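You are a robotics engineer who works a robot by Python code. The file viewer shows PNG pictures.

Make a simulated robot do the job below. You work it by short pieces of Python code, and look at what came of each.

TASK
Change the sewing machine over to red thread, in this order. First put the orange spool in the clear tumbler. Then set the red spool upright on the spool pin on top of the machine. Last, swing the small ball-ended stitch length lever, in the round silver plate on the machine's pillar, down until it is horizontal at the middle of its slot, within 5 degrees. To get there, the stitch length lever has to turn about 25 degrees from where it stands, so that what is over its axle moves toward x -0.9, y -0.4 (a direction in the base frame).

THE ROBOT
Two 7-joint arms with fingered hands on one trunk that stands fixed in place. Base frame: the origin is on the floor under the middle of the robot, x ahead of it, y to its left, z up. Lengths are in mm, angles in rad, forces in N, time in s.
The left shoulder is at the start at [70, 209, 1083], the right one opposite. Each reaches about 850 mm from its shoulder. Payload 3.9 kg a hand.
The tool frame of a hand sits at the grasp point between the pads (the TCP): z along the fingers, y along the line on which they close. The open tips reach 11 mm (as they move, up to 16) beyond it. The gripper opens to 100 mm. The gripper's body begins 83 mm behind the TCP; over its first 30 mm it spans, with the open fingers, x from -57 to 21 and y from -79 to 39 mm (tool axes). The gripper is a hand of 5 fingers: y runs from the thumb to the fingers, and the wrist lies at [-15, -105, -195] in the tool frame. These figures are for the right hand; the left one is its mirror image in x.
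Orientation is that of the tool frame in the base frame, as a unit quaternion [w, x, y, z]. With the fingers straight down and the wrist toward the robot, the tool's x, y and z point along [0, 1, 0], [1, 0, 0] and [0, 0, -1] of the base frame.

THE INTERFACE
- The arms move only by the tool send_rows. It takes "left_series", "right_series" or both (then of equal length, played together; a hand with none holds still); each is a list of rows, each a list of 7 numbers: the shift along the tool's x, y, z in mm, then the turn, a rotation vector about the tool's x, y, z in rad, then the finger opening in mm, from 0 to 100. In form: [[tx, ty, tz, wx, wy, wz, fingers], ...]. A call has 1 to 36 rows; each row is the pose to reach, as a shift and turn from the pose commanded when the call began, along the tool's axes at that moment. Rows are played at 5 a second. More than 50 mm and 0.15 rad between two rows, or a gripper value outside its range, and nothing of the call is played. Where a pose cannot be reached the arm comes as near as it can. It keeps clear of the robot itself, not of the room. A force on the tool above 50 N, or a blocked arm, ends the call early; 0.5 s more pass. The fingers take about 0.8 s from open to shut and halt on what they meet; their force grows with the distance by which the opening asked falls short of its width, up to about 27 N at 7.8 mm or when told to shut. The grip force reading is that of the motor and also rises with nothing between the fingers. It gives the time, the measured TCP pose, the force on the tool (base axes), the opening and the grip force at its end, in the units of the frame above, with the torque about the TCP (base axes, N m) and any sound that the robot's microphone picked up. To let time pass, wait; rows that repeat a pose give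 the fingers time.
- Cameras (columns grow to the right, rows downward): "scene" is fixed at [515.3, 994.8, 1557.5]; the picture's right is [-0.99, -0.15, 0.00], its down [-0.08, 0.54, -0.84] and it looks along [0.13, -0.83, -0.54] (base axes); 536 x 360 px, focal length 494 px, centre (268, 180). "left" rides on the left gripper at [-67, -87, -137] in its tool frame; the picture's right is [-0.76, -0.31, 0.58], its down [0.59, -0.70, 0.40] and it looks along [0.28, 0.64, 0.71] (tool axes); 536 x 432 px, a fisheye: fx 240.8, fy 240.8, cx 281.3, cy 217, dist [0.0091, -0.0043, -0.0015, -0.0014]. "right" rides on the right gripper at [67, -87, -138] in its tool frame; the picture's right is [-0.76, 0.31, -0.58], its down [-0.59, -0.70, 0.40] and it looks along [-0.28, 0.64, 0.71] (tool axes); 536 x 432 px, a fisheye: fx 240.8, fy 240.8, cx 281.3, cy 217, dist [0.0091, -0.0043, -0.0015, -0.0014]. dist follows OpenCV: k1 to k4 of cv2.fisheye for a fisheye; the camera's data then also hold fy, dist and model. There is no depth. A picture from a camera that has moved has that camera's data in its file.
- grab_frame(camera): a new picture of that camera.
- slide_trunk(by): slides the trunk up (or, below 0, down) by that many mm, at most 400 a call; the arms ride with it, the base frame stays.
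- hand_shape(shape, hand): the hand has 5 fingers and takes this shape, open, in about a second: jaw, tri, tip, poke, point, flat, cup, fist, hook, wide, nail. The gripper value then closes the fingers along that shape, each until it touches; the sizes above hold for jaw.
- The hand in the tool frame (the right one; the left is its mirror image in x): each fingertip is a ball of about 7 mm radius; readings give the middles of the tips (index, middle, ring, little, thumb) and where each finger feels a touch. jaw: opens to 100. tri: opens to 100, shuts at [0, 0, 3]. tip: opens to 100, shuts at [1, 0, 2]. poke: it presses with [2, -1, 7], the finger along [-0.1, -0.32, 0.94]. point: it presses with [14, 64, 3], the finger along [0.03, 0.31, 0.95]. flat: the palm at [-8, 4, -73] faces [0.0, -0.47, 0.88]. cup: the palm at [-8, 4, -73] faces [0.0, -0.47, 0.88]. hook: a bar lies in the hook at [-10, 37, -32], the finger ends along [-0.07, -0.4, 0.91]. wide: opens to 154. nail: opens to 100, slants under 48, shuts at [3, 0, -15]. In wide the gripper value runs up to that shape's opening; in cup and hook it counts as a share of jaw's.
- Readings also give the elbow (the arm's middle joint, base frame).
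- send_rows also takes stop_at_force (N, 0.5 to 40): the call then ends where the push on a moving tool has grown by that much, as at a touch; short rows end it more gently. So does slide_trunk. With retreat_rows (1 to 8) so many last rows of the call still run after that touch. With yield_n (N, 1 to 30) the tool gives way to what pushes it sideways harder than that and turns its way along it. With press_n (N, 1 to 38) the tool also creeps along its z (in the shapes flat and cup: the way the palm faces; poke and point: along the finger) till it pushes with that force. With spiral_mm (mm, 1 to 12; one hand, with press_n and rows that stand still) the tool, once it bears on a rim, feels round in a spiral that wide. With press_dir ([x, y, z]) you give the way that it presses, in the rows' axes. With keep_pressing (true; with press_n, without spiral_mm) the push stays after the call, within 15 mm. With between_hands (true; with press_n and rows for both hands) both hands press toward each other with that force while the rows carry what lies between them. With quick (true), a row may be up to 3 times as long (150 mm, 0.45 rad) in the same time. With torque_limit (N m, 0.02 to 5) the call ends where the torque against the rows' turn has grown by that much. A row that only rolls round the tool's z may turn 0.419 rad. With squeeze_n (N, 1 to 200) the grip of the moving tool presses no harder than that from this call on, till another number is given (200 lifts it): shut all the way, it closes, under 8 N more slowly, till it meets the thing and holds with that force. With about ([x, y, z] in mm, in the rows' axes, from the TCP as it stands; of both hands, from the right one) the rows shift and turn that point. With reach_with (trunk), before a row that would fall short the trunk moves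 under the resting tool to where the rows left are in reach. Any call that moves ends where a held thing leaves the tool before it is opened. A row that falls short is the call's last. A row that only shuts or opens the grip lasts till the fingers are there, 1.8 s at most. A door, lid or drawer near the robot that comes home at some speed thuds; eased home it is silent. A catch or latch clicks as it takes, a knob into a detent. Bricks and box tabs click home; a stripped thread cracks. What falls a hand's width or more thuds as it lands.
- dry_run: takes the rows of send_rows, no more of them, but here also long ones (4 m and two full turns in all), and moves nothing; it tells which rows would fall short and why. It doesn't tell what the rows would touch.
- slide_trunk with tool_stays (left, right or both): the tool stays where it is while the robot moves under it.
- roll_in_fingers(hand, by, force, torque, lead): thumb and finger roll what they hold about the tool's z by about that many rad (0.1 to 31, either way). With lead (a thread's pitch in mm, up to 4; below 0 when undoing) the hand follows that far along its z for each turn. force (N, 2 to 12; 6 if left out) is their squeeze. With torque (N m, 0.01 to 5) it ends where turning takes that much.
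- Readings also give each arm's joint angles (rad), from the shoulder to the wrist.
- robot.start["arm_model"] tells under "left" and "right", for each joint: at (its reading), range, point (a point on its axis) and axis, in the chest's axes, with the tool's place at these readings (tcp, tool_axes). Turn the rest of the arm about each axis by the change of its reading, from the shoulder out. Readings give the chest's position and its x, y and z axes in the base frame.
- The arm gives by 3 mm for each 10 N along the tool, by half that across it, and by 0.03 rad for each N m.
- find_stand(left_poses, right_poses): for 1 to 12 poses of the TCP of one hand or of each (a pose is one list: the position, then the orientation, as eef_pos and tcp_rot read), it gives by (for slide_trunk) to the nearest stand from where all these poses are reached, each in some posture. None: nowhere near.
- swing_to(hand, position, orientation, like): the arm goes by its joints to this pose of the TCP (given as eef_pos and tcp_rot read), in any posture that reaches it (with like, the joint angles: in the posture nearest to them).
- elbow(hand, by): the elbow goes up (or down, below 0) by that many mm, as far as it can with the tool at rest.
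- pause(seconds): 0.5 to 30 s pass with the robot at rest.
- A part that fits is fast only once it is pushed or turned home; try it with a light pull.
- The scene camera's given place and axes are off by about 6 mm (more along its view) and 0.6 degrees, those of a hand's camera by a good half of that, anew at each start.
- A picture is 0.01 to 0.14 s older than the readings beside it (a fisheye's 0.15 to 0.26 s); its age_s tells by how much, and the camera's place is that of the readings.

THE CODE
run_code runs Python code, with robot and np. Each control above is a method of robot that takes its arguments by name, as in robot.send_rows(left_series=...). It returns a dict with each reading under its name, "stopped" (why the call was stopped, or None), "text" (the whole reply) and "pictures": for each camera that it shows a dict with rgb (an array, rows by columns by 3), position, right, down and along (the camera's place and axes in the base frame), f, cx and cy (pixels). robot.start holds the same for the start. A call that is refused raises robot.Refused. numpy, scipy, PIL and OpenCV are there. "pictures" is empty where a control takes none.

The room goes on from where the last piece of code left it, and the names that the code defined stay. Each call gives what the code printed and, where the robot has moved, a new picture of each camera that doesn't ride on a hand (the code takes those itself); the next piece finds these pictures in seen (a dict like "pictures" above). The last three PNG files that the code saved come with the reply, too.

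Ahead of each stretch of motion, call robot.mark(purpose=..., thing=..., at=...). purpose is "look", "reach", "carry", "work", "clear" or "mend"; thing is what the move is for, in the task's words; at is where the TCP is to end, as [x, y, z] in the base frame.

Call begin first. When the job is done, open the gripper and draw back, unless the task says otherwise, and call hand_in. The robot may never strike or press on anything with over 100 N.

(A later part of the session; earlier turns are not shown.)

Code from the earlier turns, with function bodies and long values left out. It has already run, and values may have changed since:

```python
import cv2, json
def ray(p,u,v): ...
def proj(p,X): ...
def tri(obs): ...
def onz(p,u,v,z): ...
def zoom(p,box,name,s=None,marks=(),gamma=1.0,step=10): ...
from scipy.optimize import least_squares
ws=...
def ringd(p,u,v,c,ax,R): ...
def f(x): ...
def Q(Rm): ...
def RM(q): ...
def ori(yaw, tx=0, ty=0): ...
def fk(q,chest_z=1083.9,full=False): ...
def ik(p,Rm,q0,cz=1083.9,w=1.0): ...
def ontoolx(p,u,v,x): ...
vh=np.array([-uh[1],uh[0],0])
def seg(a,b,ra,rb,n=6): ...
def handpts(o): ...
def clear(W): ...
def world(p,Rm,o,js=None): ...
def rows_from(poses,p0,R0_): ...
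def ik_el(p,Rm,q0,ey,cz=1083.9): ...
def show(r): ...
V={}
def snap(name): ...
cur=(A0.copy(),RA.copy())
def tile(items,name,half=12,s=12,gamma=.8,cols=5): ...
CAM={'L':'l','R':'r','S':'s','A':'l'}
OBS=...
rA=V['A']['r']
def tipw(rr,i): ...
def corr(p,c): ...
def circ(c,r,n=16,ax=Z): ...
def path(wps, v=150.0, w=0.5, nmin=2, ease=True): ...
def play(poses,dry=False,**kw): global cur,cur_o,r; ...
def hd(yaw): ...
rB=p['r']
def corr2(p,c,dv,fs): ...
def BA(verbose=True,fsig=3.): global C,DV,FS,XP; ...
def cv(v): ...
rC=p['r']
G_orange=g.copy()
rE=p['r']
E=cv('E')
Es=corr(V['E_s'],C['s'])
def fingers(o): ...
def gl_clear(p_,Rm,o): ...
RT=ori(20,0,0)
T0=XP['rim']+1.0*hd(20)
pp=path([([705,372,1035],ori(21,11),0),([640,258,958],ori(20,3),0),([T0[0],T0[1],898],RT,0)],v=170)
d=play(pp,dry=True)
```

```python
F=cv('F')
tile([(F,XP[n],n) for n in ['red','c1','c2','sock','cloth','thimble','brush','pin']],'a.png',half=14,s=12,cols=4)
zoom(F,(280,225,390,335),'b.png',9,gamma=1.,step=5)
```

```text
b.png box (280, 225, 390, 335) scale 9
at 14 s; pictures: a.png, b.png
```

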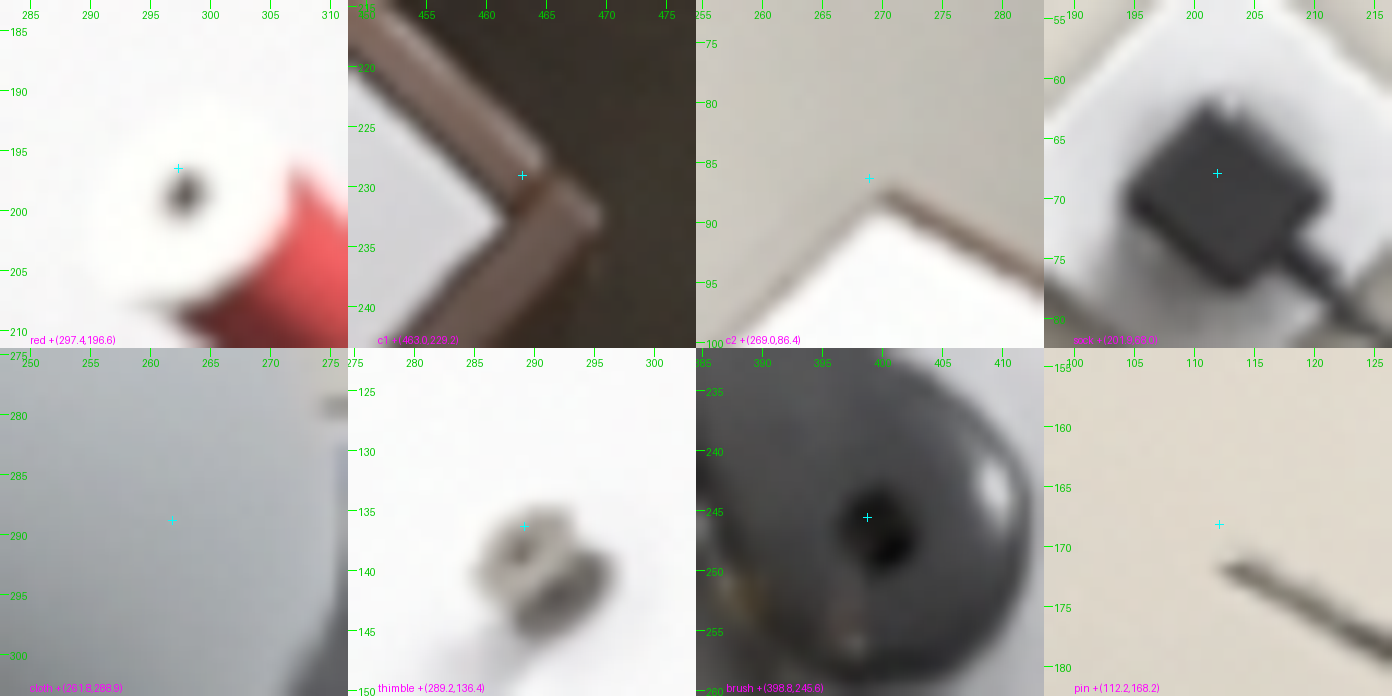

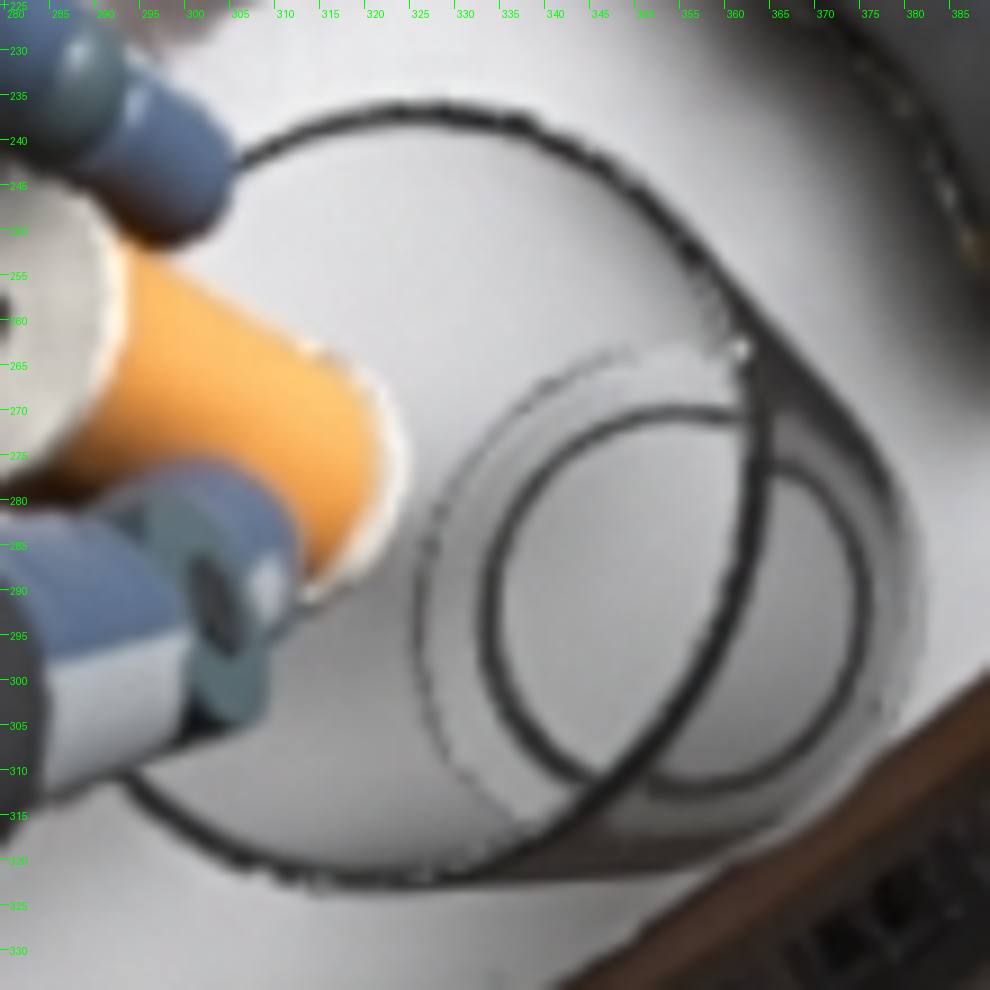

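```python
old=V['F']; p=snap('F'); rF=p['r']; print(old['age_s'],p['age_s'],rF['t'],p['position'],p['along']*1000,old['along']*1000)
g1=cv2.cvtColor(old['rgb'],cv2.COLOR_RGB2GRAY).astype(np.float32); g2=cv2.cvtColor(p['rgb'],cv2.COLOR_RGB2GRAY).astype(np.float32)
print('shift',cv2.phaseCorrelate(g1[40:220,260:480],g2[40:220,260:480]))
for v,rr in [('A',rA),('B',rB),('C',rC),('E',rE),('F',rF)]:
    Rt=RM(rr['left_tcp_rot']); print(v,Rt.T@(V[v]['position']-rr['left_eef_pos']),1000*Rt.T@V[v]['along'],1000*Rt.T@V[v]['right'])
for n,o in {'red':(297.7,198.7,.3),'c1':(464.5,232,1.5),'c2':(270,88,.7),'sock':(202.7,69.6,.6),'thimble':(288.9,138.6,.5),'brush':(399.3,246.2,.7),'pin':(113,171.8,.6),'gbot':(354.5,291.5,.8)}.items(): OBS[n].append(('F',)+o)
BA()
rimF=[(306,242.7),(315,238.5),(326,237),(337,238.3),(348,243.5),(356.5,252.5),(362,263.3),(363.8,275),(362.3,288),(358,299),(350,309.5),(340,317.3),(330,321.3),(318,322.3),(306,320),(294.5,311.5)]
rimS=[(255,262),(258,254.8),(292.4,262),(290,269.3),(283,273.5),(273,275.2),(263,273),(257,269),(288,254)]
def rimfit():
    F=cv('F'); Sx=cv('S')
    def f(x):
        return [np.linalg.norm(onz(p,u,v,x[2])[:2]-x[:2])-x[3] for p,l in [(F,rimF),(Sx,rimS)] for u,v in l]
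    s=least_squares(f,[623,230,847,38]); print(s.x,s.fun); return s.x
rim=rimfit()
```

```text
0.229 0.229 14.4 [ 566.5  138.8 1034.4] [ 505.4  488.  -711.6] [ 505.4  488.  -711.6]
shift ((0.5079983325550614, 0.004187874626822463), 1.0056402516306182)
A [ -68.41  -86.51 -137.32] [282.2  641.4  713.53] [-757.76 -307.14  575.73]
B [ -66.11  -84.66 -139.42] [283.22 640.68 713.65] [-757.8  -306.55  575.99]
C [ -66.97  -85.48 -136.39] [282.07 640.18 714.58] [-758.56 -307.19  574.6 ]
E [ -67.91  -85.32 -137.21] [285.   641.45 712.3 ] [-756.95 -305.35  577.86]
F [ -67.3   -85.91 -137.72] [284.4  640.88 712.98] [-757.62 -305.54  576.83]
{'s': array([-1.94, -0.26,  5.69, -5.15,  2.42, -0.67]), 'l': array([-0.58,  2.22,  2.42, -4.45, -4.34,  4.99]), 'r': array([ 0.55,  0.74, -2.79, -4.57,  0.56,  5.63])} 0.6870348149065231 {'L': array([ 0.08,  0.4 , -0.05, -1.5 ,  0.57,  0.09]), 'A': array([-0.33, -0.14,  0.78,  1.3 , -2.68, -0.56]), 'B': array([ 0.14,  0.01, -0.42, -0.52,  1.18,  0.36]), 'C': array([-0.06, -0.38, -0.14, -0.37,  0.45, -0.13]), 'E': array([ 0.07,  0.19, -0.02, -0.16,  0.32,  0.02]), 'F': array([-0.07, -0.73, -0.07,  1.8 , -0.46,  0.82])} chi2 53.99339752939847 115
orange [769.03 449.46 996.19] sd [0.6 0.7 0.7] [('L', [-0.1, 0.2]), ('R', [0.2, 0.0]), ('S', [0.0, -0.0]), ('A', [0.1, 0.1]), ('B', [-0.1, -0.1]), ('C', [-0.2, -0.1])]
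red [751.96 276.21 796.99] sd [0.9 0.9 1.2] [('L', [0.0, 0.2]), ('R', [-0.0, -0.0]), ('S', [0.2, 0.1]), ('A', [-0.4, -0.1]), ('B', [0.1, 0.1]), ('C', [0.1, -0.1]), ('E', [-0.0, -0.0]), ('F', [-0.0, 0.0])]
c1 [654.16  88.29 758.32] sd [1.7 1.8 3.2] [('L', [0.4, -0.1]), ('R', [-0.5, 0.4]), ('S', [0.1, -0.0]), ('F', [-0.9, -0.8])]
c2 [1200.82  358.97  754.26] sd [4.9 1.5 3.7] [('L', [-0.1, -0.2]), ('R', [0.2, 0.0]), ('A', [0.0, -0.4]), ('B', [-0.0, 0.0]), ('C', [0.1, 0.5]), ('E', [0.1, 0.0]), ('F', [-0.2, -0.1])]
sock [1202.21  462.7   924.87] sd [4.3 1.7 2.2] [('L', [-0.3, 0.0]), ('R', [0.0, 0.1]), ('A', [-0.2, -0.1]), ('B', [0.2, 0.0]), ('C', [0.1, 0.1]), ('E', [0.2, 0.0]), ('F', [-0.3, -0.1])]
thimble [921.57 301.47 766.08] sd [1.4 1.1 1.6] [('R', [0.1, -0.0]), ('A', [-0.2, -0.0]), ('S', [0.2, 0.1]), ('F', [0.2, -0.3])]
cloth [647.83 371.19 757.29] sd [1.2 1.2 2.2] [('L', [0.4, 0.1]), ('R', [0.1, -0.1]), ('A', [0.1, -0.6]), ('S', [-0.9, 0.3]), ('B', [0.2, 0.6]), ('C', [-0.2, 0.9])]
rim [622.48 231.02 847.3 ] sd [1.3 1.4 2. ] [('L', [0.3, -0.2]), ('R', [-0.3, -0.1]), ('S', [-0.1, 0.1])]
gbot [622.45 229.89 758.55] sd [1.2 1.2 2. ] [('L', [0.2, -0.1]), ('R', [-0.2, 0.0]), ('S', [0.1, 0.1]), ('F', [-0.1, -0.3])]
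bed [732.07 322.26 758.35] sd [1.7 1.6 3. ] [('L', [0.6, -0.3]), ('R', [-1.0, 0.4]), ('S', [-0.9, -0.5]), ('A', [-0.4, 0.3])]
brush [656.78 165.58 771.  ] sd [1.2 1.1 2.1] [('R', [0.2, 0.1]), ('S', [-0.3, -0.1]), ('F', [-0.0, 0.5])]
ball [743.62 392.41 849.77] sd [0.9 0.9 1.8] [('S', [0.9, 0.2]), ('A', [-0.1, 0.2]), ('R', [-0.7, -0.9]), ('B', [0.1, -0.2]), ('C', [-0.1, -0.1]), ('E', [0.1, -0.6])]
oil [771.29 417.08 951.55] sd [0.7 0.7 0.9] [('A', [0.0, 0.0]), ('C', [-0.0, -0.0]), ('E', [0.0, 0.1]), ('S', [-0.2, -0.1]), ('B', [-0.0, -0.0])]
seat [768.98 449.32 953.1 ] sd [0.7 0.8 0.9] [('S', [0.1, 0.0]), ('E', [-0.0, -0.1])]
pin [769.08 449.04 998.23] sd [0.8 0.9 1. ] [('S', [0.3, 0.4]), ('E', [-0.1, 0.3]), ('F', [0.1, -0.9])]
[('S', [-0.2, -0.9]), ('S', [-0.9, -0.8]), ('S', [0.2, 0.7]), ('S', [-0.7, 1.4]), ('B', [0.1, 0.7]), ('B', [0.2, 1.2]), ('S', [-0.4, -0.2]), ('S', [-0.3, -0.3])]
[622.04 230.08 847.14  39.  ] [ 0.19 -0.21 -1.03 -1.13 -0.9  -0.74 -0.1   0.19  0.49  0.66  0.49  0.41
  0.17 -0.22  0.09 -0.26  0.47  1.41 -0.58 -0.01 -0.94 -0.49  0.3   1.55
  0.2 ]
at 14 s; pictures: a.png
```

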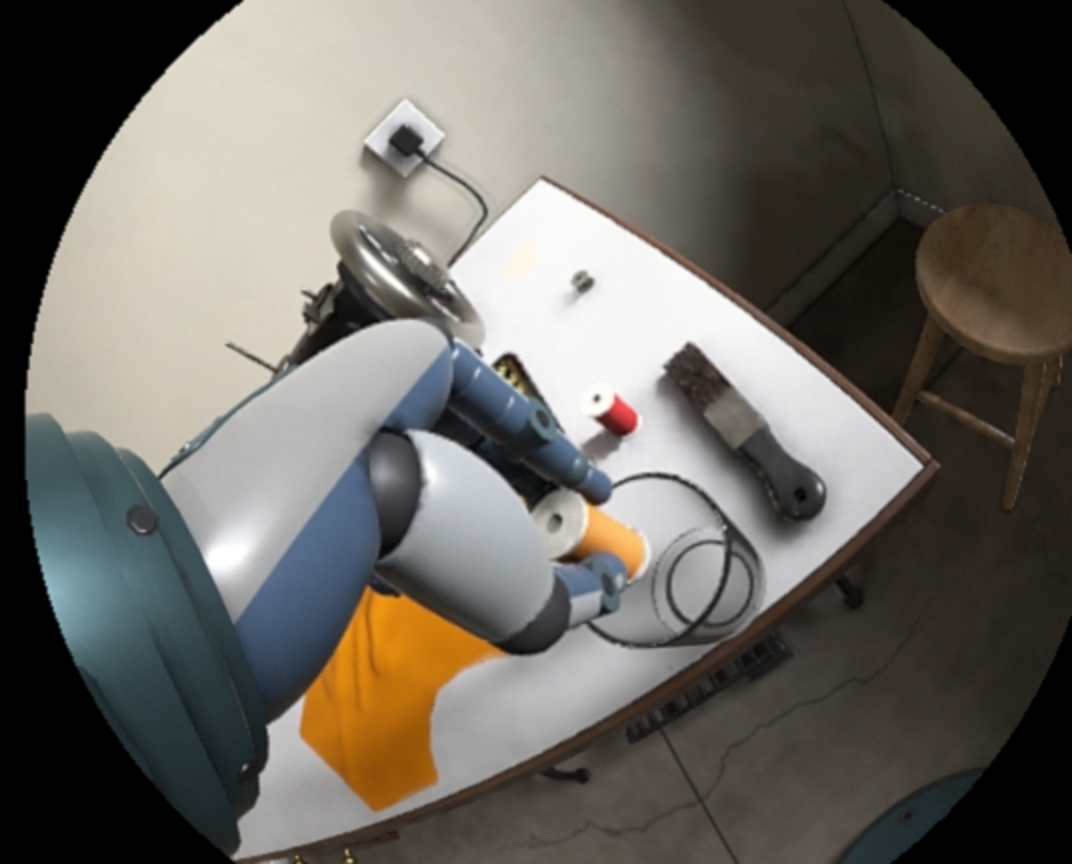

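```python
T1=np.r_[rim[:2],849.5]+1.2*hd(20)
robot.mark(purpose="carry",thing="orange spool",at=T1.tolist())
pp=path([(T1+[0,0,25],RT,0),(T1,RT,0)],v=40)
play(pp,stop_at_force=2)
p=snap('G'); CAM['G']='l'; rG=p['r']
zoom(cv('G'),(210,180,380,350),'b.png',6,gamma=1.,marks=circ(rim[:3],39,24))
ps=robot.grab_frame(camera='scene')['pictures']['scene']; V['G_s']=ps
zoom(corr(ps,C['s']),(235,225,315,310),'c.png',11,gamma=.6,marks=[tipw(rG,i) for i in (0,1,4)],step=5)
CAM.pop('G')
```

```text
stopped None
t 16.9
left_eef_pos [622.9, 232.1, 849.8]
left_tcp_rot [0.001, 0.574, 0.819, 0.002]
left_ft_force [-0.1, 0.5, -0.8]
left_torque [0.0, -0.02, 0.01]
left_opening 15.1
left_grasp_force 6.1
left_fingertips [[-9.4, 12.3, 3.4], [8.7, 15.1, 4.5], [22.4, -19.2, -54.9], [31.8, -17.2, -61.6], [1.1, -19.3, 3.0]]
left_joint angles [2.429, -0.112, -0.08, 1.738, -0.808, -0.159, 1.257]
left_elbow [281.3, 181.0, 1280.9]
chest position [-0.1, -0.6, 1084.1]
** left_touch [[-6.3, 8.0, 2.9], [6.9, 9.5, 4.1], None, None, [2.0, -14.1, 4.4]]
** left joints allow a turn about the tool's z of [2.443, -1.92]
cmd [623.17 230.49 849.5 ] rot err [ 2.13 -3.93 -0.87]
b.png box (210, 180, 380, 350) scale 6
c.png box (235, 225, 315, 310) scale 11
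at 17 s; pictures: scene, a.png, b.png, c.png
```

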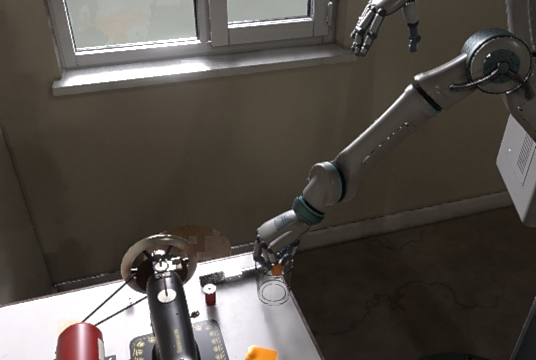

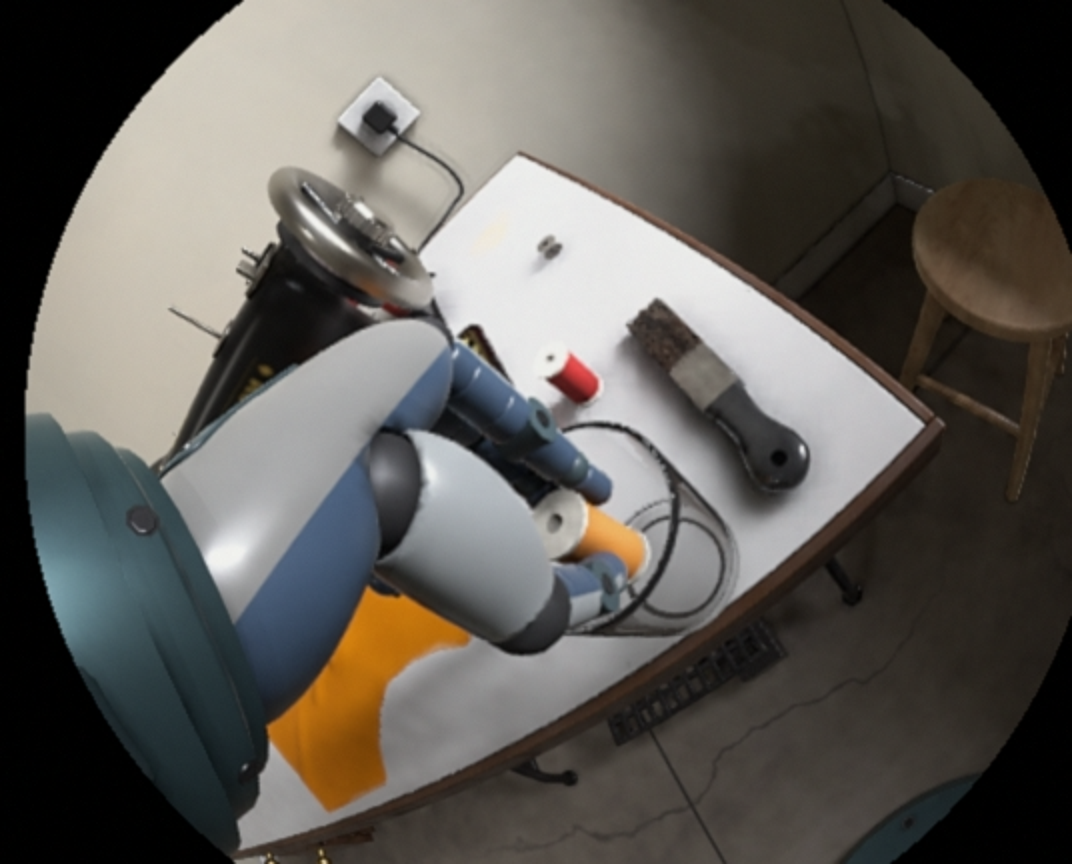

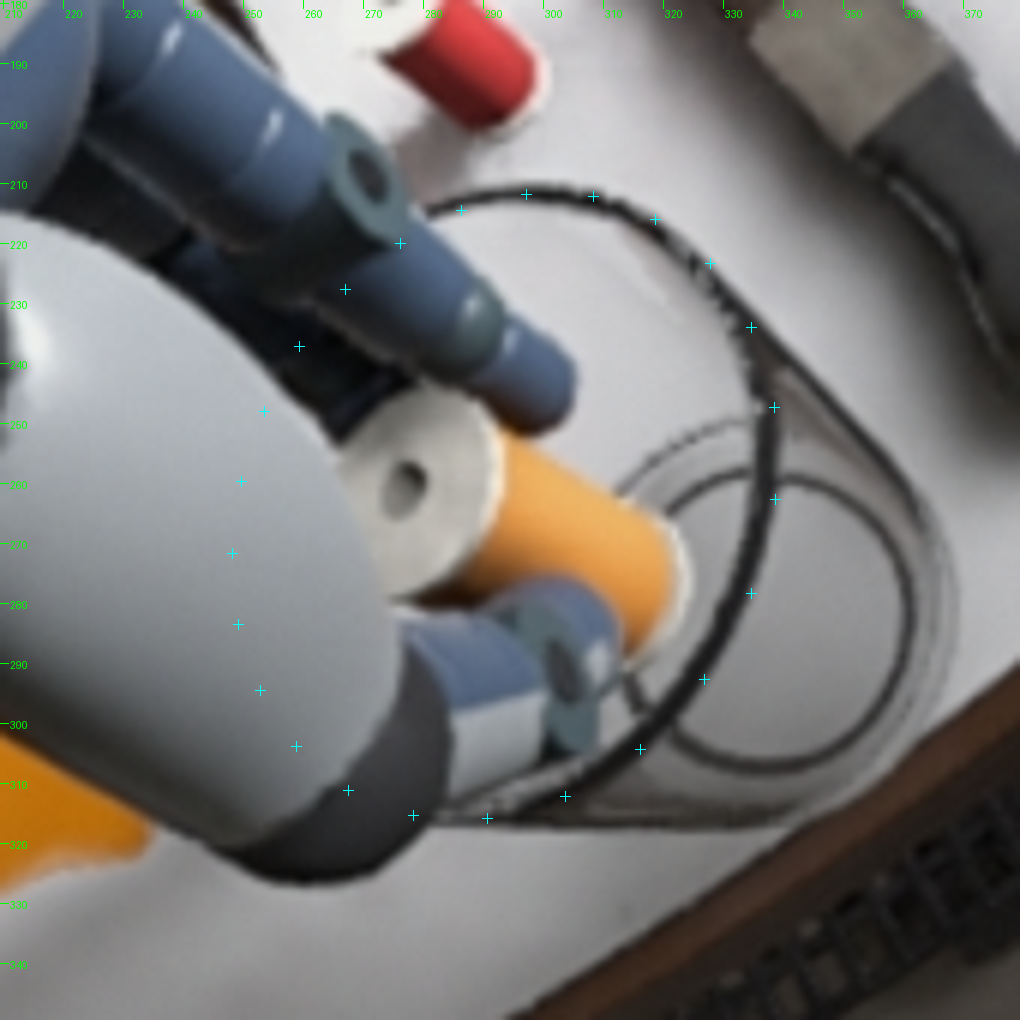

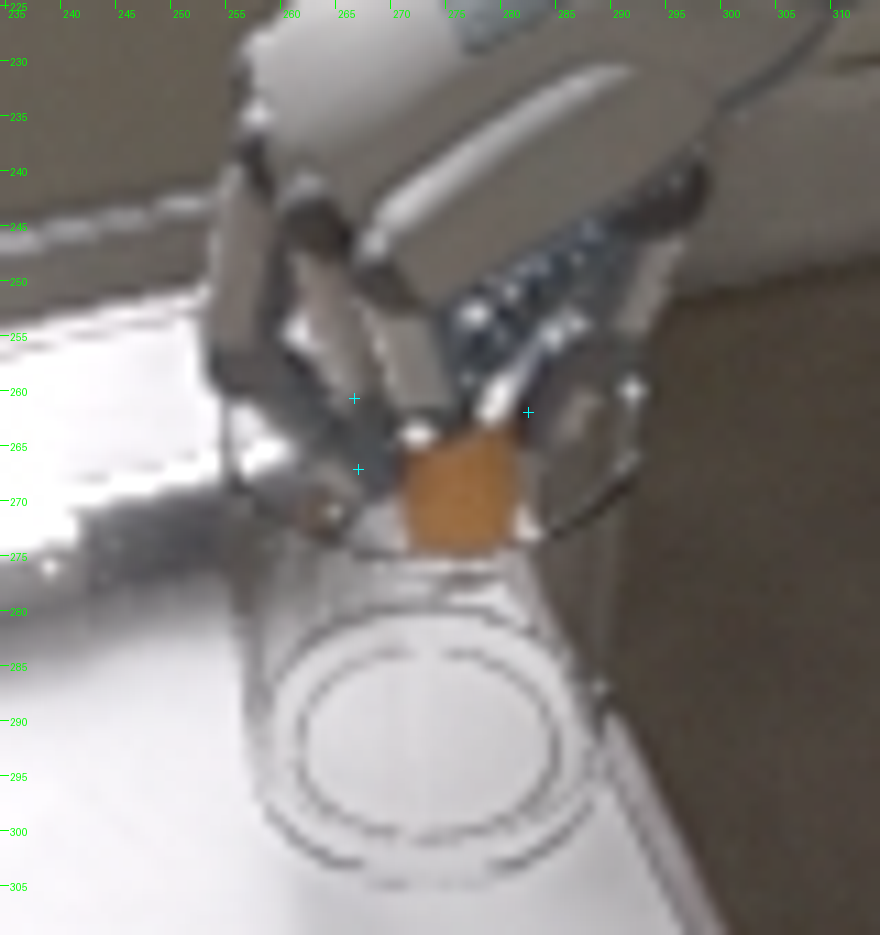

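```python
CAM['G']='l'
G=cv('G')
tile([(G,XP[n],n) for n in ['red','c2','sock','thimble','brush','pin']],'a.png',half=14,s=12,cols=3)
zoom(G,(120,70,230,180),'b.png',8,gamma=.8,step=5)
zoom(cv('C'),(370,135,510,290),'c.png',6,gamma=.8)
```

```text
b.png box (120, 70, 230, 180) scale 8
c.png box (370, 135, 510, 290) scale 6
at 17 s; pictures: a.png, b.png, c.png
```

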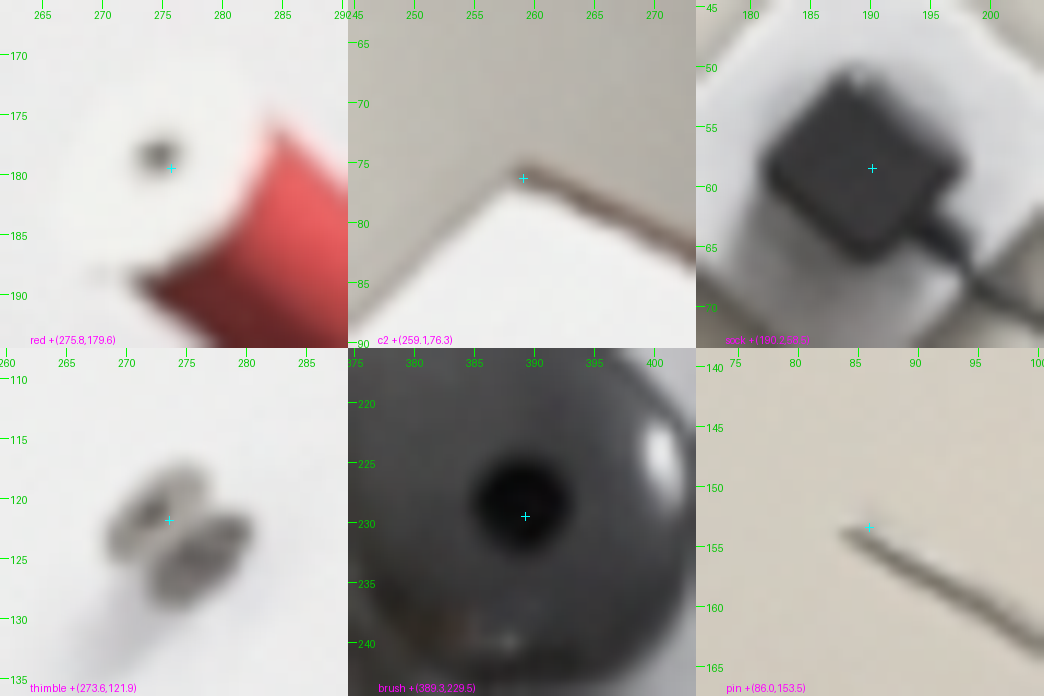

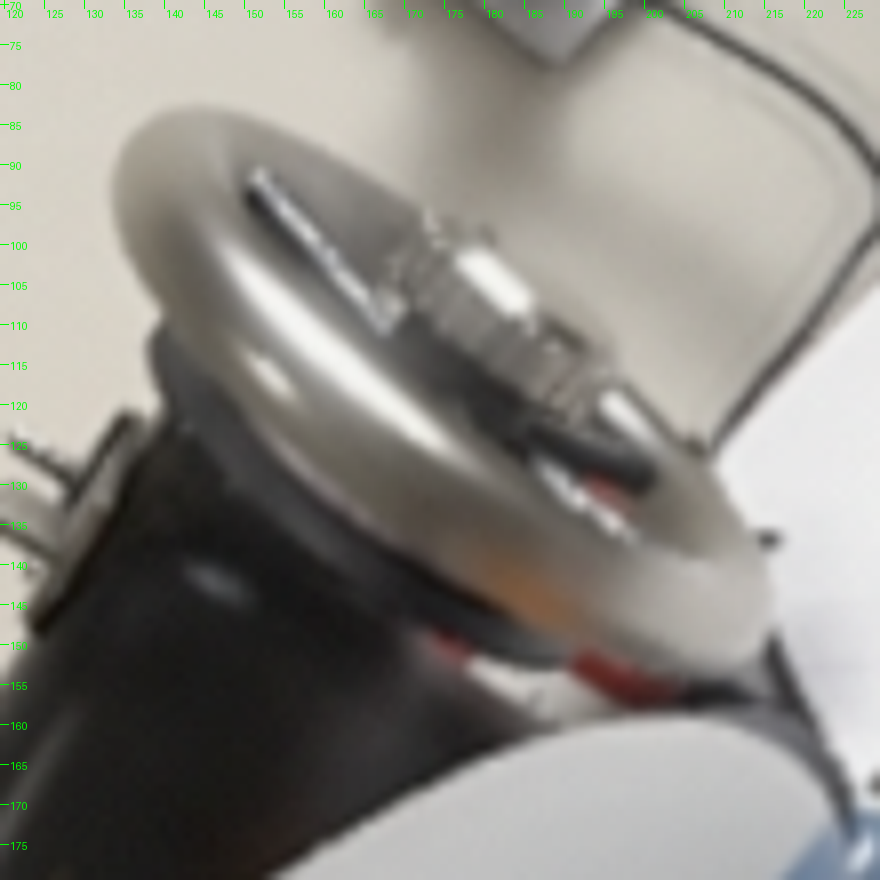

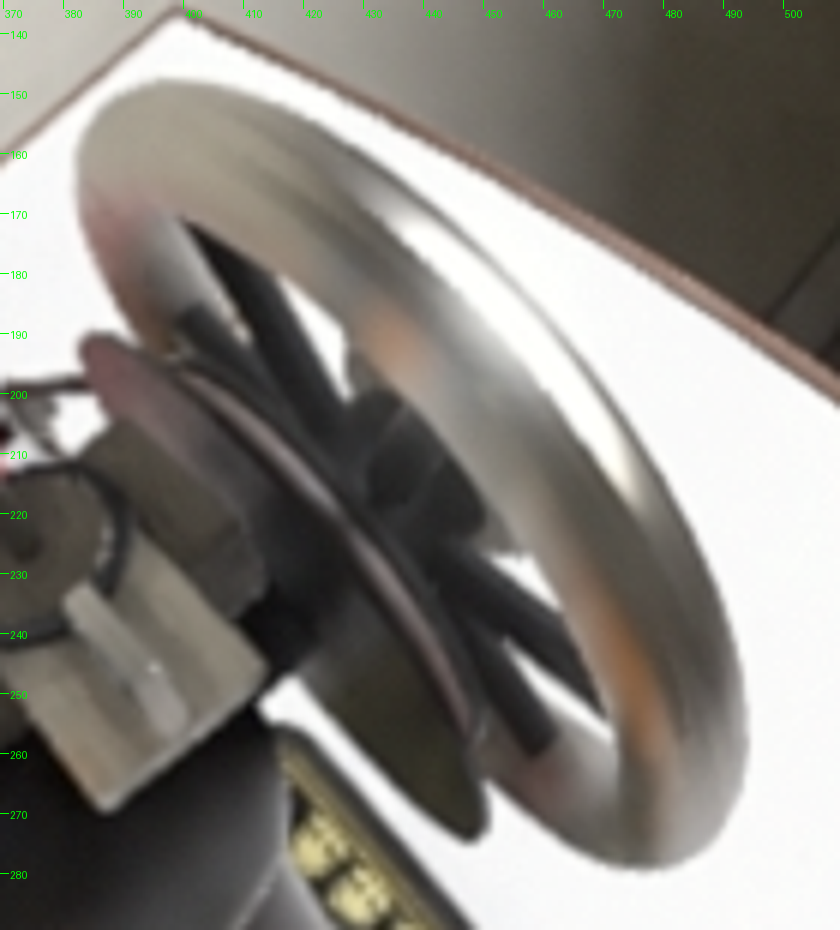

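```python
for n,o in {'red':(274.7,178.5,.3),'c2':(259,76.2,.7),'sock':(189.4,58.3,.6),'thimble':(272.2,121.3,.5),'brush':(388.8,228.5,.7),'pin':(84.5,153.8,.6)}.items(): OBS[n].append(('G',)+o)
BA(False); print({k:XP[k] for k in ['red','pin','seat','orange','ball']})
wG=[(133.3,93),(136,86),(144,82.5),(155,86),(170,94),(210,128.5),(216,143),(214,151),(207,154),(190,150),(170,140),(155,128),(140,108.5)]
wC=[(382,162),(386,152),(398,147.5),(420,154),(450,175),(475,207),(490,237),(494,257),(490,272),(477,279.5),(462,274),(388,184)]
Wv=[(cv('G'),wG),(cv('C'),wC),(cv('S'),ws)]
def f(x):
    ax=np.array([np.cos(x[3]),np.sin(x[3]),0])
    return [ringd(p,u,v,x[:3],ax,x[4])-x[5] for p,l in Wv for u,v in l]
s=least_squares(f,[818,343,920,np.radians(116),63,8],diff_step=1e-4); print(s.x,np.degrees(s.x[3]),np.array(f(s.x))); WH=s.x
WC=WH[:3].copy(); GL=np.r_[rim[:2],755.]
def handpts(o):
    s=list(fingers(o))
    s+=seg((43,9,-39),(33,-17,-55),10,8)
    for x in (-10,8,26,44): s+=seg((x,15-max(0,x-8)*.3,-90),(15+(x-15)*.6,-55,-128),16,20)
    s+=seg((-3,-52,-100),(0,-37-.15*(o-21),-50),22,14)
    s+=seg((15,-65,-142),(15,-105,-195),42,50)
    s+=seg((-67,-87,-137),(-75,-105,-158),22,22,3)
    return np.array(s)
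def clear(W):
    Xs=W[:,:3]; r=W[:,3]; out={}
    d=Xs-WC; a=d@vh; rad=np.linalg.norm(d-np.outer(a,vh),axis=1)
    out['wheel']=np.min(np.hypot(np.maximum(rad-WH[4],0),a)-WH[5]-r)
    out['hub']=np.min(np.hypot(np.maximum(rad-20,0),np.maximum(np.abs(a)-22,0))-r)
    d=Xs-GL; out['glass']=np.min(np.hypot(np.maximum(np.hypot(d[:,0],d[:,1])-40,0),np.maximum(d[:,2]-92,0))-r)
    d=Xs-WC; a=np.clip(d@vh,20,300); out['arm']=np.min(np.linalg.norm(d-np.outer(a,vh),axis=1)-33-r)
    d=Xs-(WC+vh*72); out['pillar']=np.min(np.hypot(np.maximum(np.hypot(d[:,0],d[:,1])-42,0),np.maximum(d[:,2],0))-r)
    out['table']=np.min(Xs[:,2]-755-r)
    return {k:int(v) for k,v in out.items()}
RED=XP['red'].copy()
for tx,ty in [(6,0),(8,0),(10,0),(8,6),(8,-6)]:
    print(tx,ty)
    for yaw in range(20,100,10):
        Rm=ori(yaw,tx,ty); p_=RED-[0,0,13]; w=p_+Rm@[15,-105,-195]
        print('   ',yaw,int(np.linalg.norm(w-[70,208.7,1084])),clear(world(p_,Rm,42)),'up',clear(world(p_+[0,0,20],Rm,42))['wheel'])
```

```text
{'red': array([752.1 , 276.44, 797.64]), 'pin': array([768.81, 449.18, 998.46]), 'seat': array([768.97, 449.34, 953.31]), 'orange': array([769.06, 449.48, 996.31]), 'ball': array([743.73, 392.46, 850.14])}
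[820.28 346.73 917.74   2.02  59.84   9.62] 115.697542444279 [-0.38  0.04 -0.23 -1.51 -1.    1.01 -0.44  0.66  0.06 -0.1   1.47  1.24
 -1.3   0.08  0.55  0.01 -0.21  0.68  0.07  0.33  0.72  0.52 -0.51 -1.06
  0.08  0.3  -0.09  0.03  1.38  1.28 -0.84 -2.47 -0.7   1.24  0.6  -0.8
 -0.72]
6 0
    20 573 {'wheel': 11, 'hub': 57, 'glass': 24, 'arm': 51, 'pillar': 47, 'table': 17} up 2
    30 578 {'wheel': 15, 'hub': 59, 'glass': 26, 'arm': 54, 'pillar': 53, 'table': 17} up 6
    40 588 {'wheel': 16, 'hub': 59, 'glass': 31, 'arm': 55, 'pillar': 49, 'table': 17} up 8
    50 602 {'wheel': 17, 'hub': 57, 'glass': 35, 'arm': 56, 'pillar': 46, 'table': 17} up 9
    60 618 {'wheel': 19, 'hub': 57, 'glass': 39, 'arm': 57, 'pillar': 44, 'table': 17} up 10
    70 637 {'wheel': 18, 'hub': 57, 'glass': 44, 'arm': 55, 'pillar': 45, 'table': 17} up 11
    80 658 {'wheel': 17, 'hub': 56, 'glass': 45, 'arm': 55, 'pillar': 47, 'table': 17} up 9
    90 679 {'wheel': 16, 'hub': 55, 'glass': 45, 'arm': 55, 'pillar': 46, 'table': 17} up 8
8 0
    20 568 {'wheel': 13, 'hub': 59, 'glass': 21, 'arm': 53, 'pillar': 49, 'table': 16} up 4
    30 574 {'wheel': 17, 'hub': 61, 'glass': 23, 'arm': 56, 'pillar': 54, 'table': 16} up 8
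    40 584 {'wheel': 18, 'hub': 61, 'glass': 28, 'arm': 57, 'pillar': 49, 'table': 16} up 10
    50 599 {'wheel': 19, 'hub': 59, 'glass': 31, 'arm': 59, 'pillar': 46, 'table': 16} up 11
    60 616 {'wheel': 21, 'hub': 59, 'glass': 36, 'arm': 59, 'pillar': 45, 'table': 16} up 12
    70 636 {'wheel': 20, 'hub': 59, 'glass': 42, 'arm': 58, 'pillar': 46, 'table': 16} up 13
    80 658 {'wheel': 19, 'hub': 58, 'glass': 44, 'arm': 57, 'pillar': 48, 'table': 16} up 11
    90 680 {'wheel': 18, 'hub': 57, 'glass': 44, 'arm': 57, 'pillar': 47, 'table': 16} up 11
10 0
    20 563 {'wheel': 15, 'hub': 62, 'glass': 17, 'arm': 55, 'pillar': 51, 'table': 15} up 7
    30 569 {'wheel': 19, 'hub': 63, 'glass': 20, 'arm': 58, 'pillar': 54, 'table': 15} up 11
    40 581 {'wheel': 20, 'hub': 63, 'glass': 25, 'arm': 60, 'pillar': 50, 'table': 15} up 12
    50 596 {'wheel': 21, 'hub': 61, 'glass': 27, 'arm': 61, 'pillar': 47, 'table': 15} up 13
    60 615 {'wheel': 23, 'hub': 61, 'glass': 33, 'arm': 61, 'pillar': 46, 'table': 15} up 14
    70 636 {'wheel': 23, 'hub': 60, 'glass': 39, 'arm': 60, 'pillar': 47, 'table': 15} up 15
    80 658 {'wheel': 21, 'hub': 60, 'glass': 42, 'arm': 59, 'pillar': 49, 'table': 15} up 13
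    90 682 {'wheel': 20, 'hub': 59, 'glass': 43, 'arm': 59, 'pillar': 48, 'table': 15} up 12
8 6
    20 573 {'wheel': 15, 'hub': 61, 'glass': 21, 'arm': 54, 'pillar': 55, 'table': 16} up 8
    30 582 {'wheel': 17, 'hub': 60, 'glass': 26, 'arm': 57, 'pillar': 56, 'table': 16} up 9
    40 596 {'wheel': 20, 'hub': 61, 'glass': 32, 'arm': 59, 'pillar': 52, 'table': 16} up 12
    50 613 {'wheel': 20, 'hub': 59, 'glass': 37, 'arm': 59, 'pillar': 48, 'table': 16} up 12
    60 633 {'wheel': 20, 'hub': 57, 'glass': 44, 'arm': 59, 'pillar': 46, 'table': 16} up 12
    70 654 {'wheel': 21, 'hub': 56, 'glass': 51, 'arm': 57, 'pillar': 46, 'table': 16} up 12
    80 676 {'wheel': 19, 'hub': 53, 'glass': 53, 'arm': 55, 'pillar': 48, 'table': 16} up 12
    90 699 {'wheel': 16, 'hub': 51, 'glass': 53, 'arm': 54, 'pillar': 47, 'table': 16} up 9
8 -6
    20 563 {'wheel': 14, 'hub': 59, 'glass': 21, 'arm': 52, 'pillar': 44, 'table': 16} up 4
    30 566 {'wheel': 15, 'hub': 61, 'glass': 21, 'arm': 55, 'pillar': 51, 'table': 16} up 6
    40 573 {'wheel': 17, 'hub': 61, 'glass': 23, 'arm': 57, 'pillar': 47, 'table': 16} up 8
    50 585 {'wheel': 20, 'hub': 61, 'glass': 26, 'arm': 59, 'pillar': 45, 'table': 16} up 11
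    60 600 {'wheel': 20, 'hub': 62, 'glass': 29, 'arm': 59, 'pillar': 45, 'table': 16} up 13
    70 619 {'wheel': 20, 'hub': 63, 'glass': 32, 'arm': 59, 'pillar': 46, 'table': 16} up 12
    80 640 {'wheel': 20, 'hub': 64, 'glass': 33, 'arm': 60, 'pillar': 48, 'table': 16} up 13
    90 663 {'wheel': 21, 'hub': 64, 'glass': 34, 'arm': 61, 'pillar': 48, 'table': 16} up 14
at 17 s; pictures: none, as the robot has not moved
```

```python
YR=42; RR=ori(YR,8,0)
GR=RED+0.8*hd(YR)-2*hd(YR+90)+[0,0,-12]
PRE=GR-16*hd(YR+90)-4*hd(YR)+[0,0,30]
cur_o=30.
wps=[(T1+[0,0,26],RT,30),(np.array([665,232,890]),ori(27,3),40),(np.array([730,240,858]),ori(38,7),48),(PRE,RR,48)]
pp=path(wps,v=130)
for a,b,o in pp: print(a,clear(world(a,b,o)))
tail=[(GR-7*hd(YR+90)+[0,0,12],RR,46),(GR,RR,42),(GR+[-6,-10,14],RR,21),(GR+[-28,-30,50],RR,21),(GR+[-70,-25,120],RR,21),(np.array([680,290,990]),ori(35,8),21),(np.array([740,410,1050]),ori(26,8),21),(np.array([768,448,1040]),ori(24,8),21),(np.array([768,448,985]),ori(24,8),21)]
for a,b,o in tail: print('T',a,clear(world(a,b,o)))
d=play(pp+tail,dry=True)
cur_o=0.
```

```text
[623.17 230.49 861.67] {'wheel': 110, 'hub': 159, 'glass': 3, 'arm': 148, 'pillar': 152, 'table': 95}
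[623.17 230.49 874.97] {'wheel': 108, 'hub': 157, 'glass': 16, 'arm': 146, 'pillar': 152, 'table': 108}
[634.02 230.81 883.91] {'wheel': 97, 'hub': 146, 'glass': 25, 'arm': 136, 'pillar': 144, 'table': 117}
[659.78 231.74 889.73] {'wheel': 75, 'hub': 122, 'glass': 31, 'arm': 115, 'pillar': 127, 'table': 123}
[682.   233.15 886.99] {'wheel': 58, 'hub': 102, 'glass': 28, 'arm': 97, 'pillar': 113, 'table': 120}
[704.43 235.46 876.34] {'wheel': 42, 'hub': 83, 'glass': 22, 'arm': 81, 'pillar': 101, 'table': 108}
[724.03 238.63 862.77] {'wheel': 32, 'hub': 68, 'glass': 26, 'arm': 69, 'pillar': 91, 'table': 94}
[738.64 243.06 849.96] {'wheel': 27, 'hub': 60, 'glass': 35, 'arm': 62, 'pillar': 83, 'table': 81}
[749.71 249.64 836.46] {'wheel': 23, 'hub': 55, 'glass': 44, 'arm': 57, 'pillar': 75, 'table': 67}
[757.32 256.16 824.32] {'wheel': 20, 'hub': 51, 'glass': 49, 'arm': 54, 'pillar': 67, 'table': 55}
[761.76 260.92 815.64] {'wheel': 16, 'hub': 49, 'glass': 50, 'arm': 52, 'pillar': 62, 'table': 46}
T [758.71 270.29 797.64] {'wheel': 15, 'hub': 54, 'glass': 40, 'arm': 53, 'pillar': 53, 'table': 28}
T [754.03 275.49 785.64] {'wheel': 17, 'hub': 59, 'glass': 30, 'arm': 57, 'pillar': 49, 'table': 17}
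T [748.03 265.49 799.64] {'wheel': 23, 'hub': 63, 'glass': 33, 'arm': 61, 'pillar': 65, 'table': 32}
T [726.03 245.49 835.64] {'wheel': 39, 'hub': 80, 'glass': 27, 'arm': 78, 'pillar': 89, 'table': 68}
T [684.03 250.49 905.64] {'wheel': 55, 'hub': 101, 'glass': 47, 'arm': 94, 'pillar': 104, 'table': 138}
T [680 290 990] {'wheel': 73, 'hub': 123, 'glass': 133, 'arm': 110, 'pillar': 116, 'table': 222}
T [ 740  410 1050] {'wheel': 94, 'hub': 121, 'glass': 245, 'arm': 92, 'pillar': 122, 'table': 282}
T [ 768  448 1040] {'wheel': 104, 'hub': 123, 'glass': 268, 'arm': 78, 'pillar': 110, 'table': 272}
T [768 448 985] {'wheel': 88, 'hub': 87, 'glass': 232, 'arm': 25, 'pillar': 55, 'table': 217}
20 every row is in reach
left fingertips at the last pose, as now bent (base frame): [[783.0, 445.0, 984.0], [778.0, 463.0, 983.0], [735.0, 458.0, 1037.0], [732.0, 467.0, 1044.0], [751.0, 442.0, 979.0]]
at 17 s; pictures: scene
```

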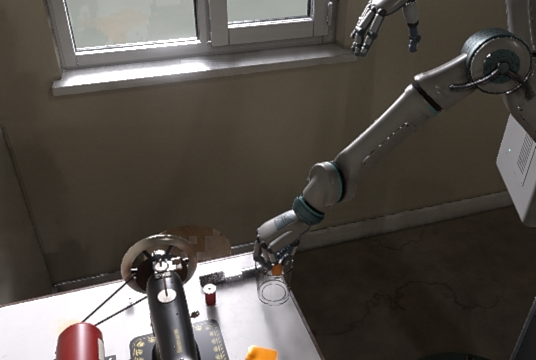

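```python
robot.mark(purpose="clear",thing="orange spool",at=(T1+[0,0,26]).tolist())
play([(T1,RT,30.)])
g=robot.grab_frame(camera='left'); zoom(g['pictures']['left'],(210,180,380,350),'b.png',5)
a=g['pictures']['left']['rgb'][255:275,295:315].astype(int).mean((0,1)); print(a,g.get('left_touch'))
held=g.get('left_touch') is not None and sum(t is not None for t in g['left_touch'])>=2
if not held:
    robot.mark(purpose="reach",thing="red spool",at=GR.tolist())
    play(pp)
    p=snap('H'); CAM['H']='l'; rH=p['r']; print(p['position'],fk(np.array(rH['left_joint angles']),rH['chest position'][2])[0])
    zoom(cv('H'),(240,200,360,320),'c.png',8,gamma=1.3,marks=circ(RED,13.5)+circ(RED-[0,0,42],13.5)+[RED]+[tipw(rH,i) for i in (0,1,4)])
```

```text
stopped None
t 18.2
left_eef_pos [623.1, 232.1, 850.3]
left_tcp_rot [0.0, 0.574, 0.819, 0.002]
left_ft_force [-0.4, 1.0, 1.6]
left_torque [0.0, 0.05, 0.01]
left_opening 31.8
left_grasp_force 0.0
left_fingertips [[-8.9, 22.5, 3.9], [9.5, 20.8, 3.4], [22.3, -17.3, -41.3], [33.9, -16.0, -51.1], [0.3, -23.9, 2.6]]
left_joint angles [2.429, -0.108, -0.079, 1.737, -0.808, -0.162, 1.255]
left_elbow [279.1, 177.9, 1284.0]
chest position [-0.2, -0.6, 1084.1]
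** left_mean force [0.43, 0.29, 0.24]
** left_touch [None, None, None, None, [-0.3, -37.5, -1.6]]
** right_mean force [0.32, 0.02, -0.07]
** left joints allow a turn about the tool's z of [2.443, -1.92]
cmd [623.17 230.49 849.5 ] rot err [ 3.28 -2.29 -0.87]
b.png box (210, 180, 380, 350) scale 5
[188.45 188.27 189.77] None
stopped None
t 20.9
left_eef_pos [762.4, 262.3, 815.4]
left_tcp_rot [0.028, 0.407, 0.911, 0.063]
left_ft_force [0.1, 0.5, -0.5]
left_torque [-0.01, 0.03, 0.0]
left_opening 46.6
left_grasp_force 0.0
left_fingertips [[-9.0, 31.7, 3.4], [8.8, 30.7, 4.2], [24.4, -16.7, -40.8], [33.2, -16.4, -49.5], [0.6, -31.4, 3.2]]
left_joint angles [1.885, -0.117, -0.147, 0.874, -0.569, -0.677, 1.566]
left_elbow [352.8, 183.0, 1146.2]
chest position [0.7, 0.2, 1083.7]
** left joints allow a turn about the tool's z of [1.396, -0.349]
cmd [761.76 260.92 815.64] rot err [-0.91  1.41 -2.54]
[729.7 142.6 939.2] [762.19 262.5  815.42]
c.png box (240, 200, 360, 320) scale 8
at 21 s; pictures: scene, b.png, a.png, c.png
```

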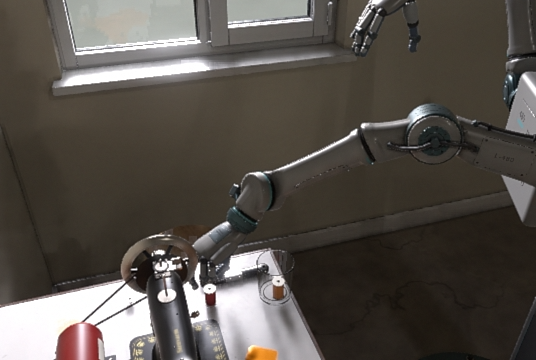

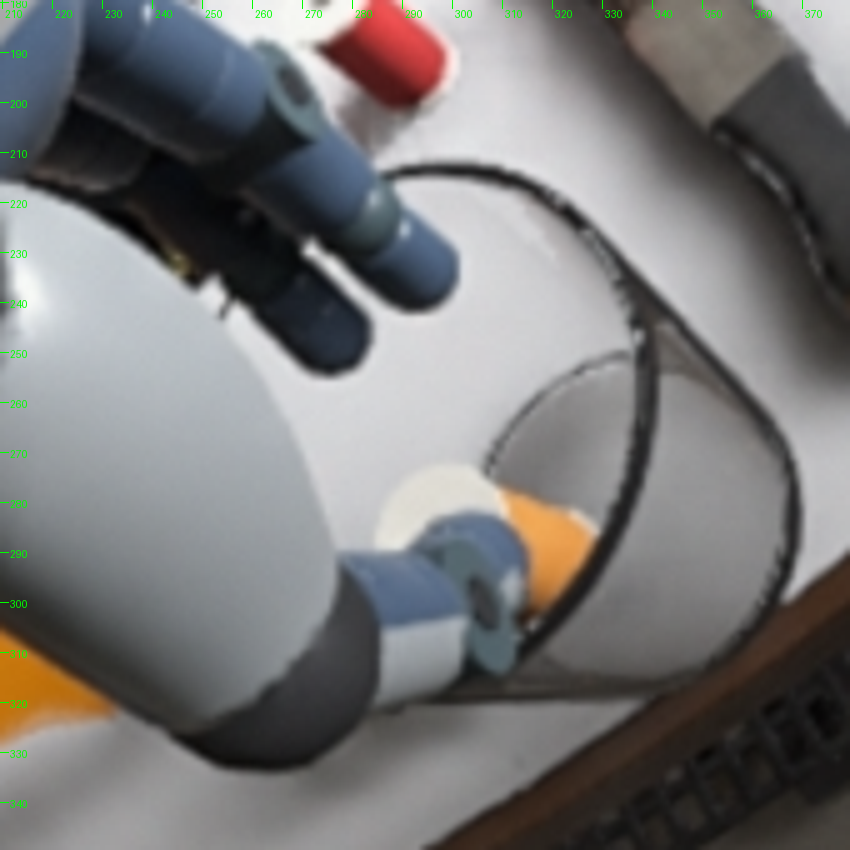

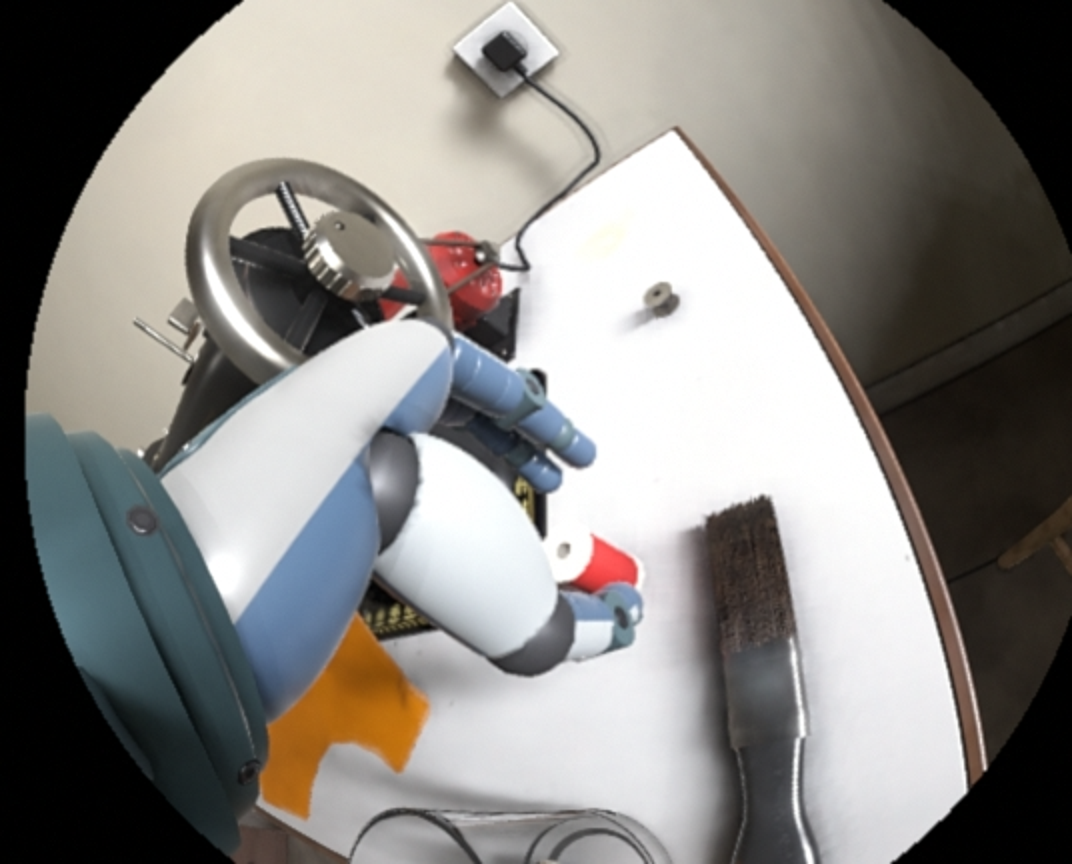

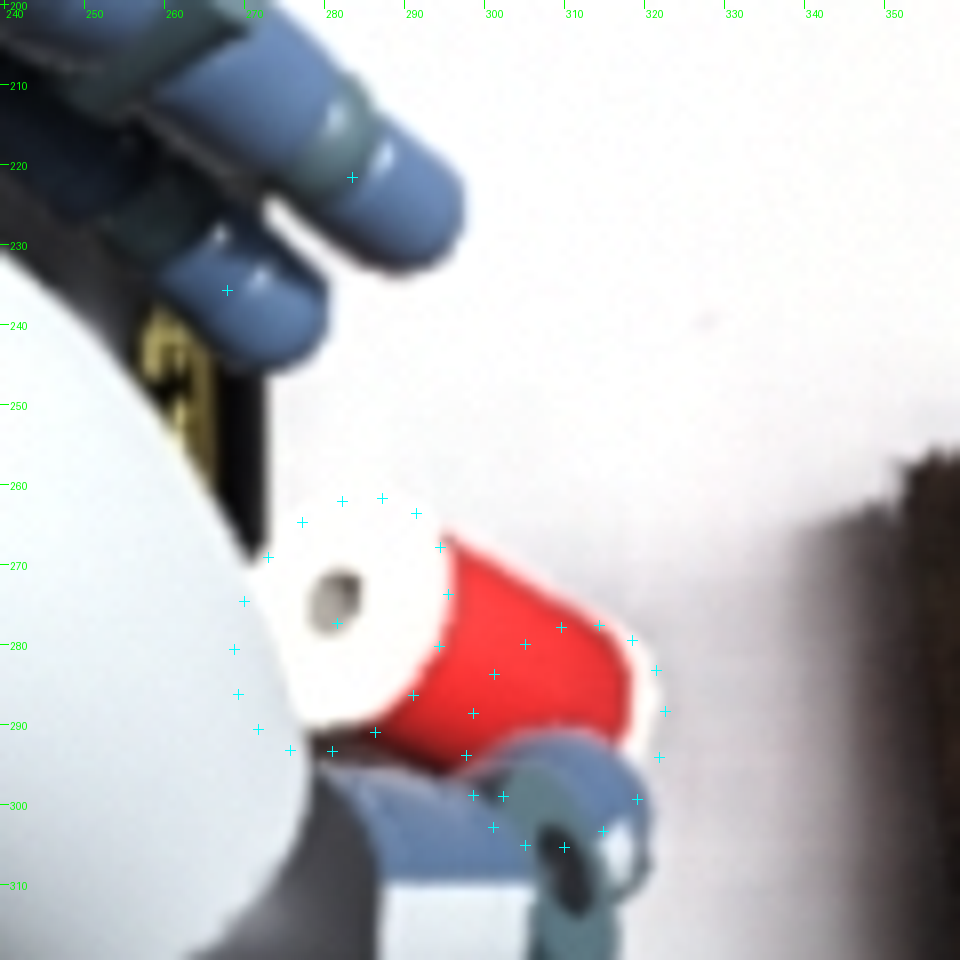

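```python
H=cv('H')
tile([(H,XP[n],n) for n in ['red','c2','sock','thimble','cloth','pin']],'a.png',half=14,s=12,cols=3)
V['H_s']=seen['scene']
zoom(corr(seen['scene'],C['s']),(180,235,300,315),'c.png',11,gamma=.7,marks=circ(rim[:3],39,12)+[tipw(rH,i) for i in (0,1,4)],step=5)
```

```text
c.png box (180, 235, 300, 315) scale 11
at 21 s; pictures: a.png, c.png
```

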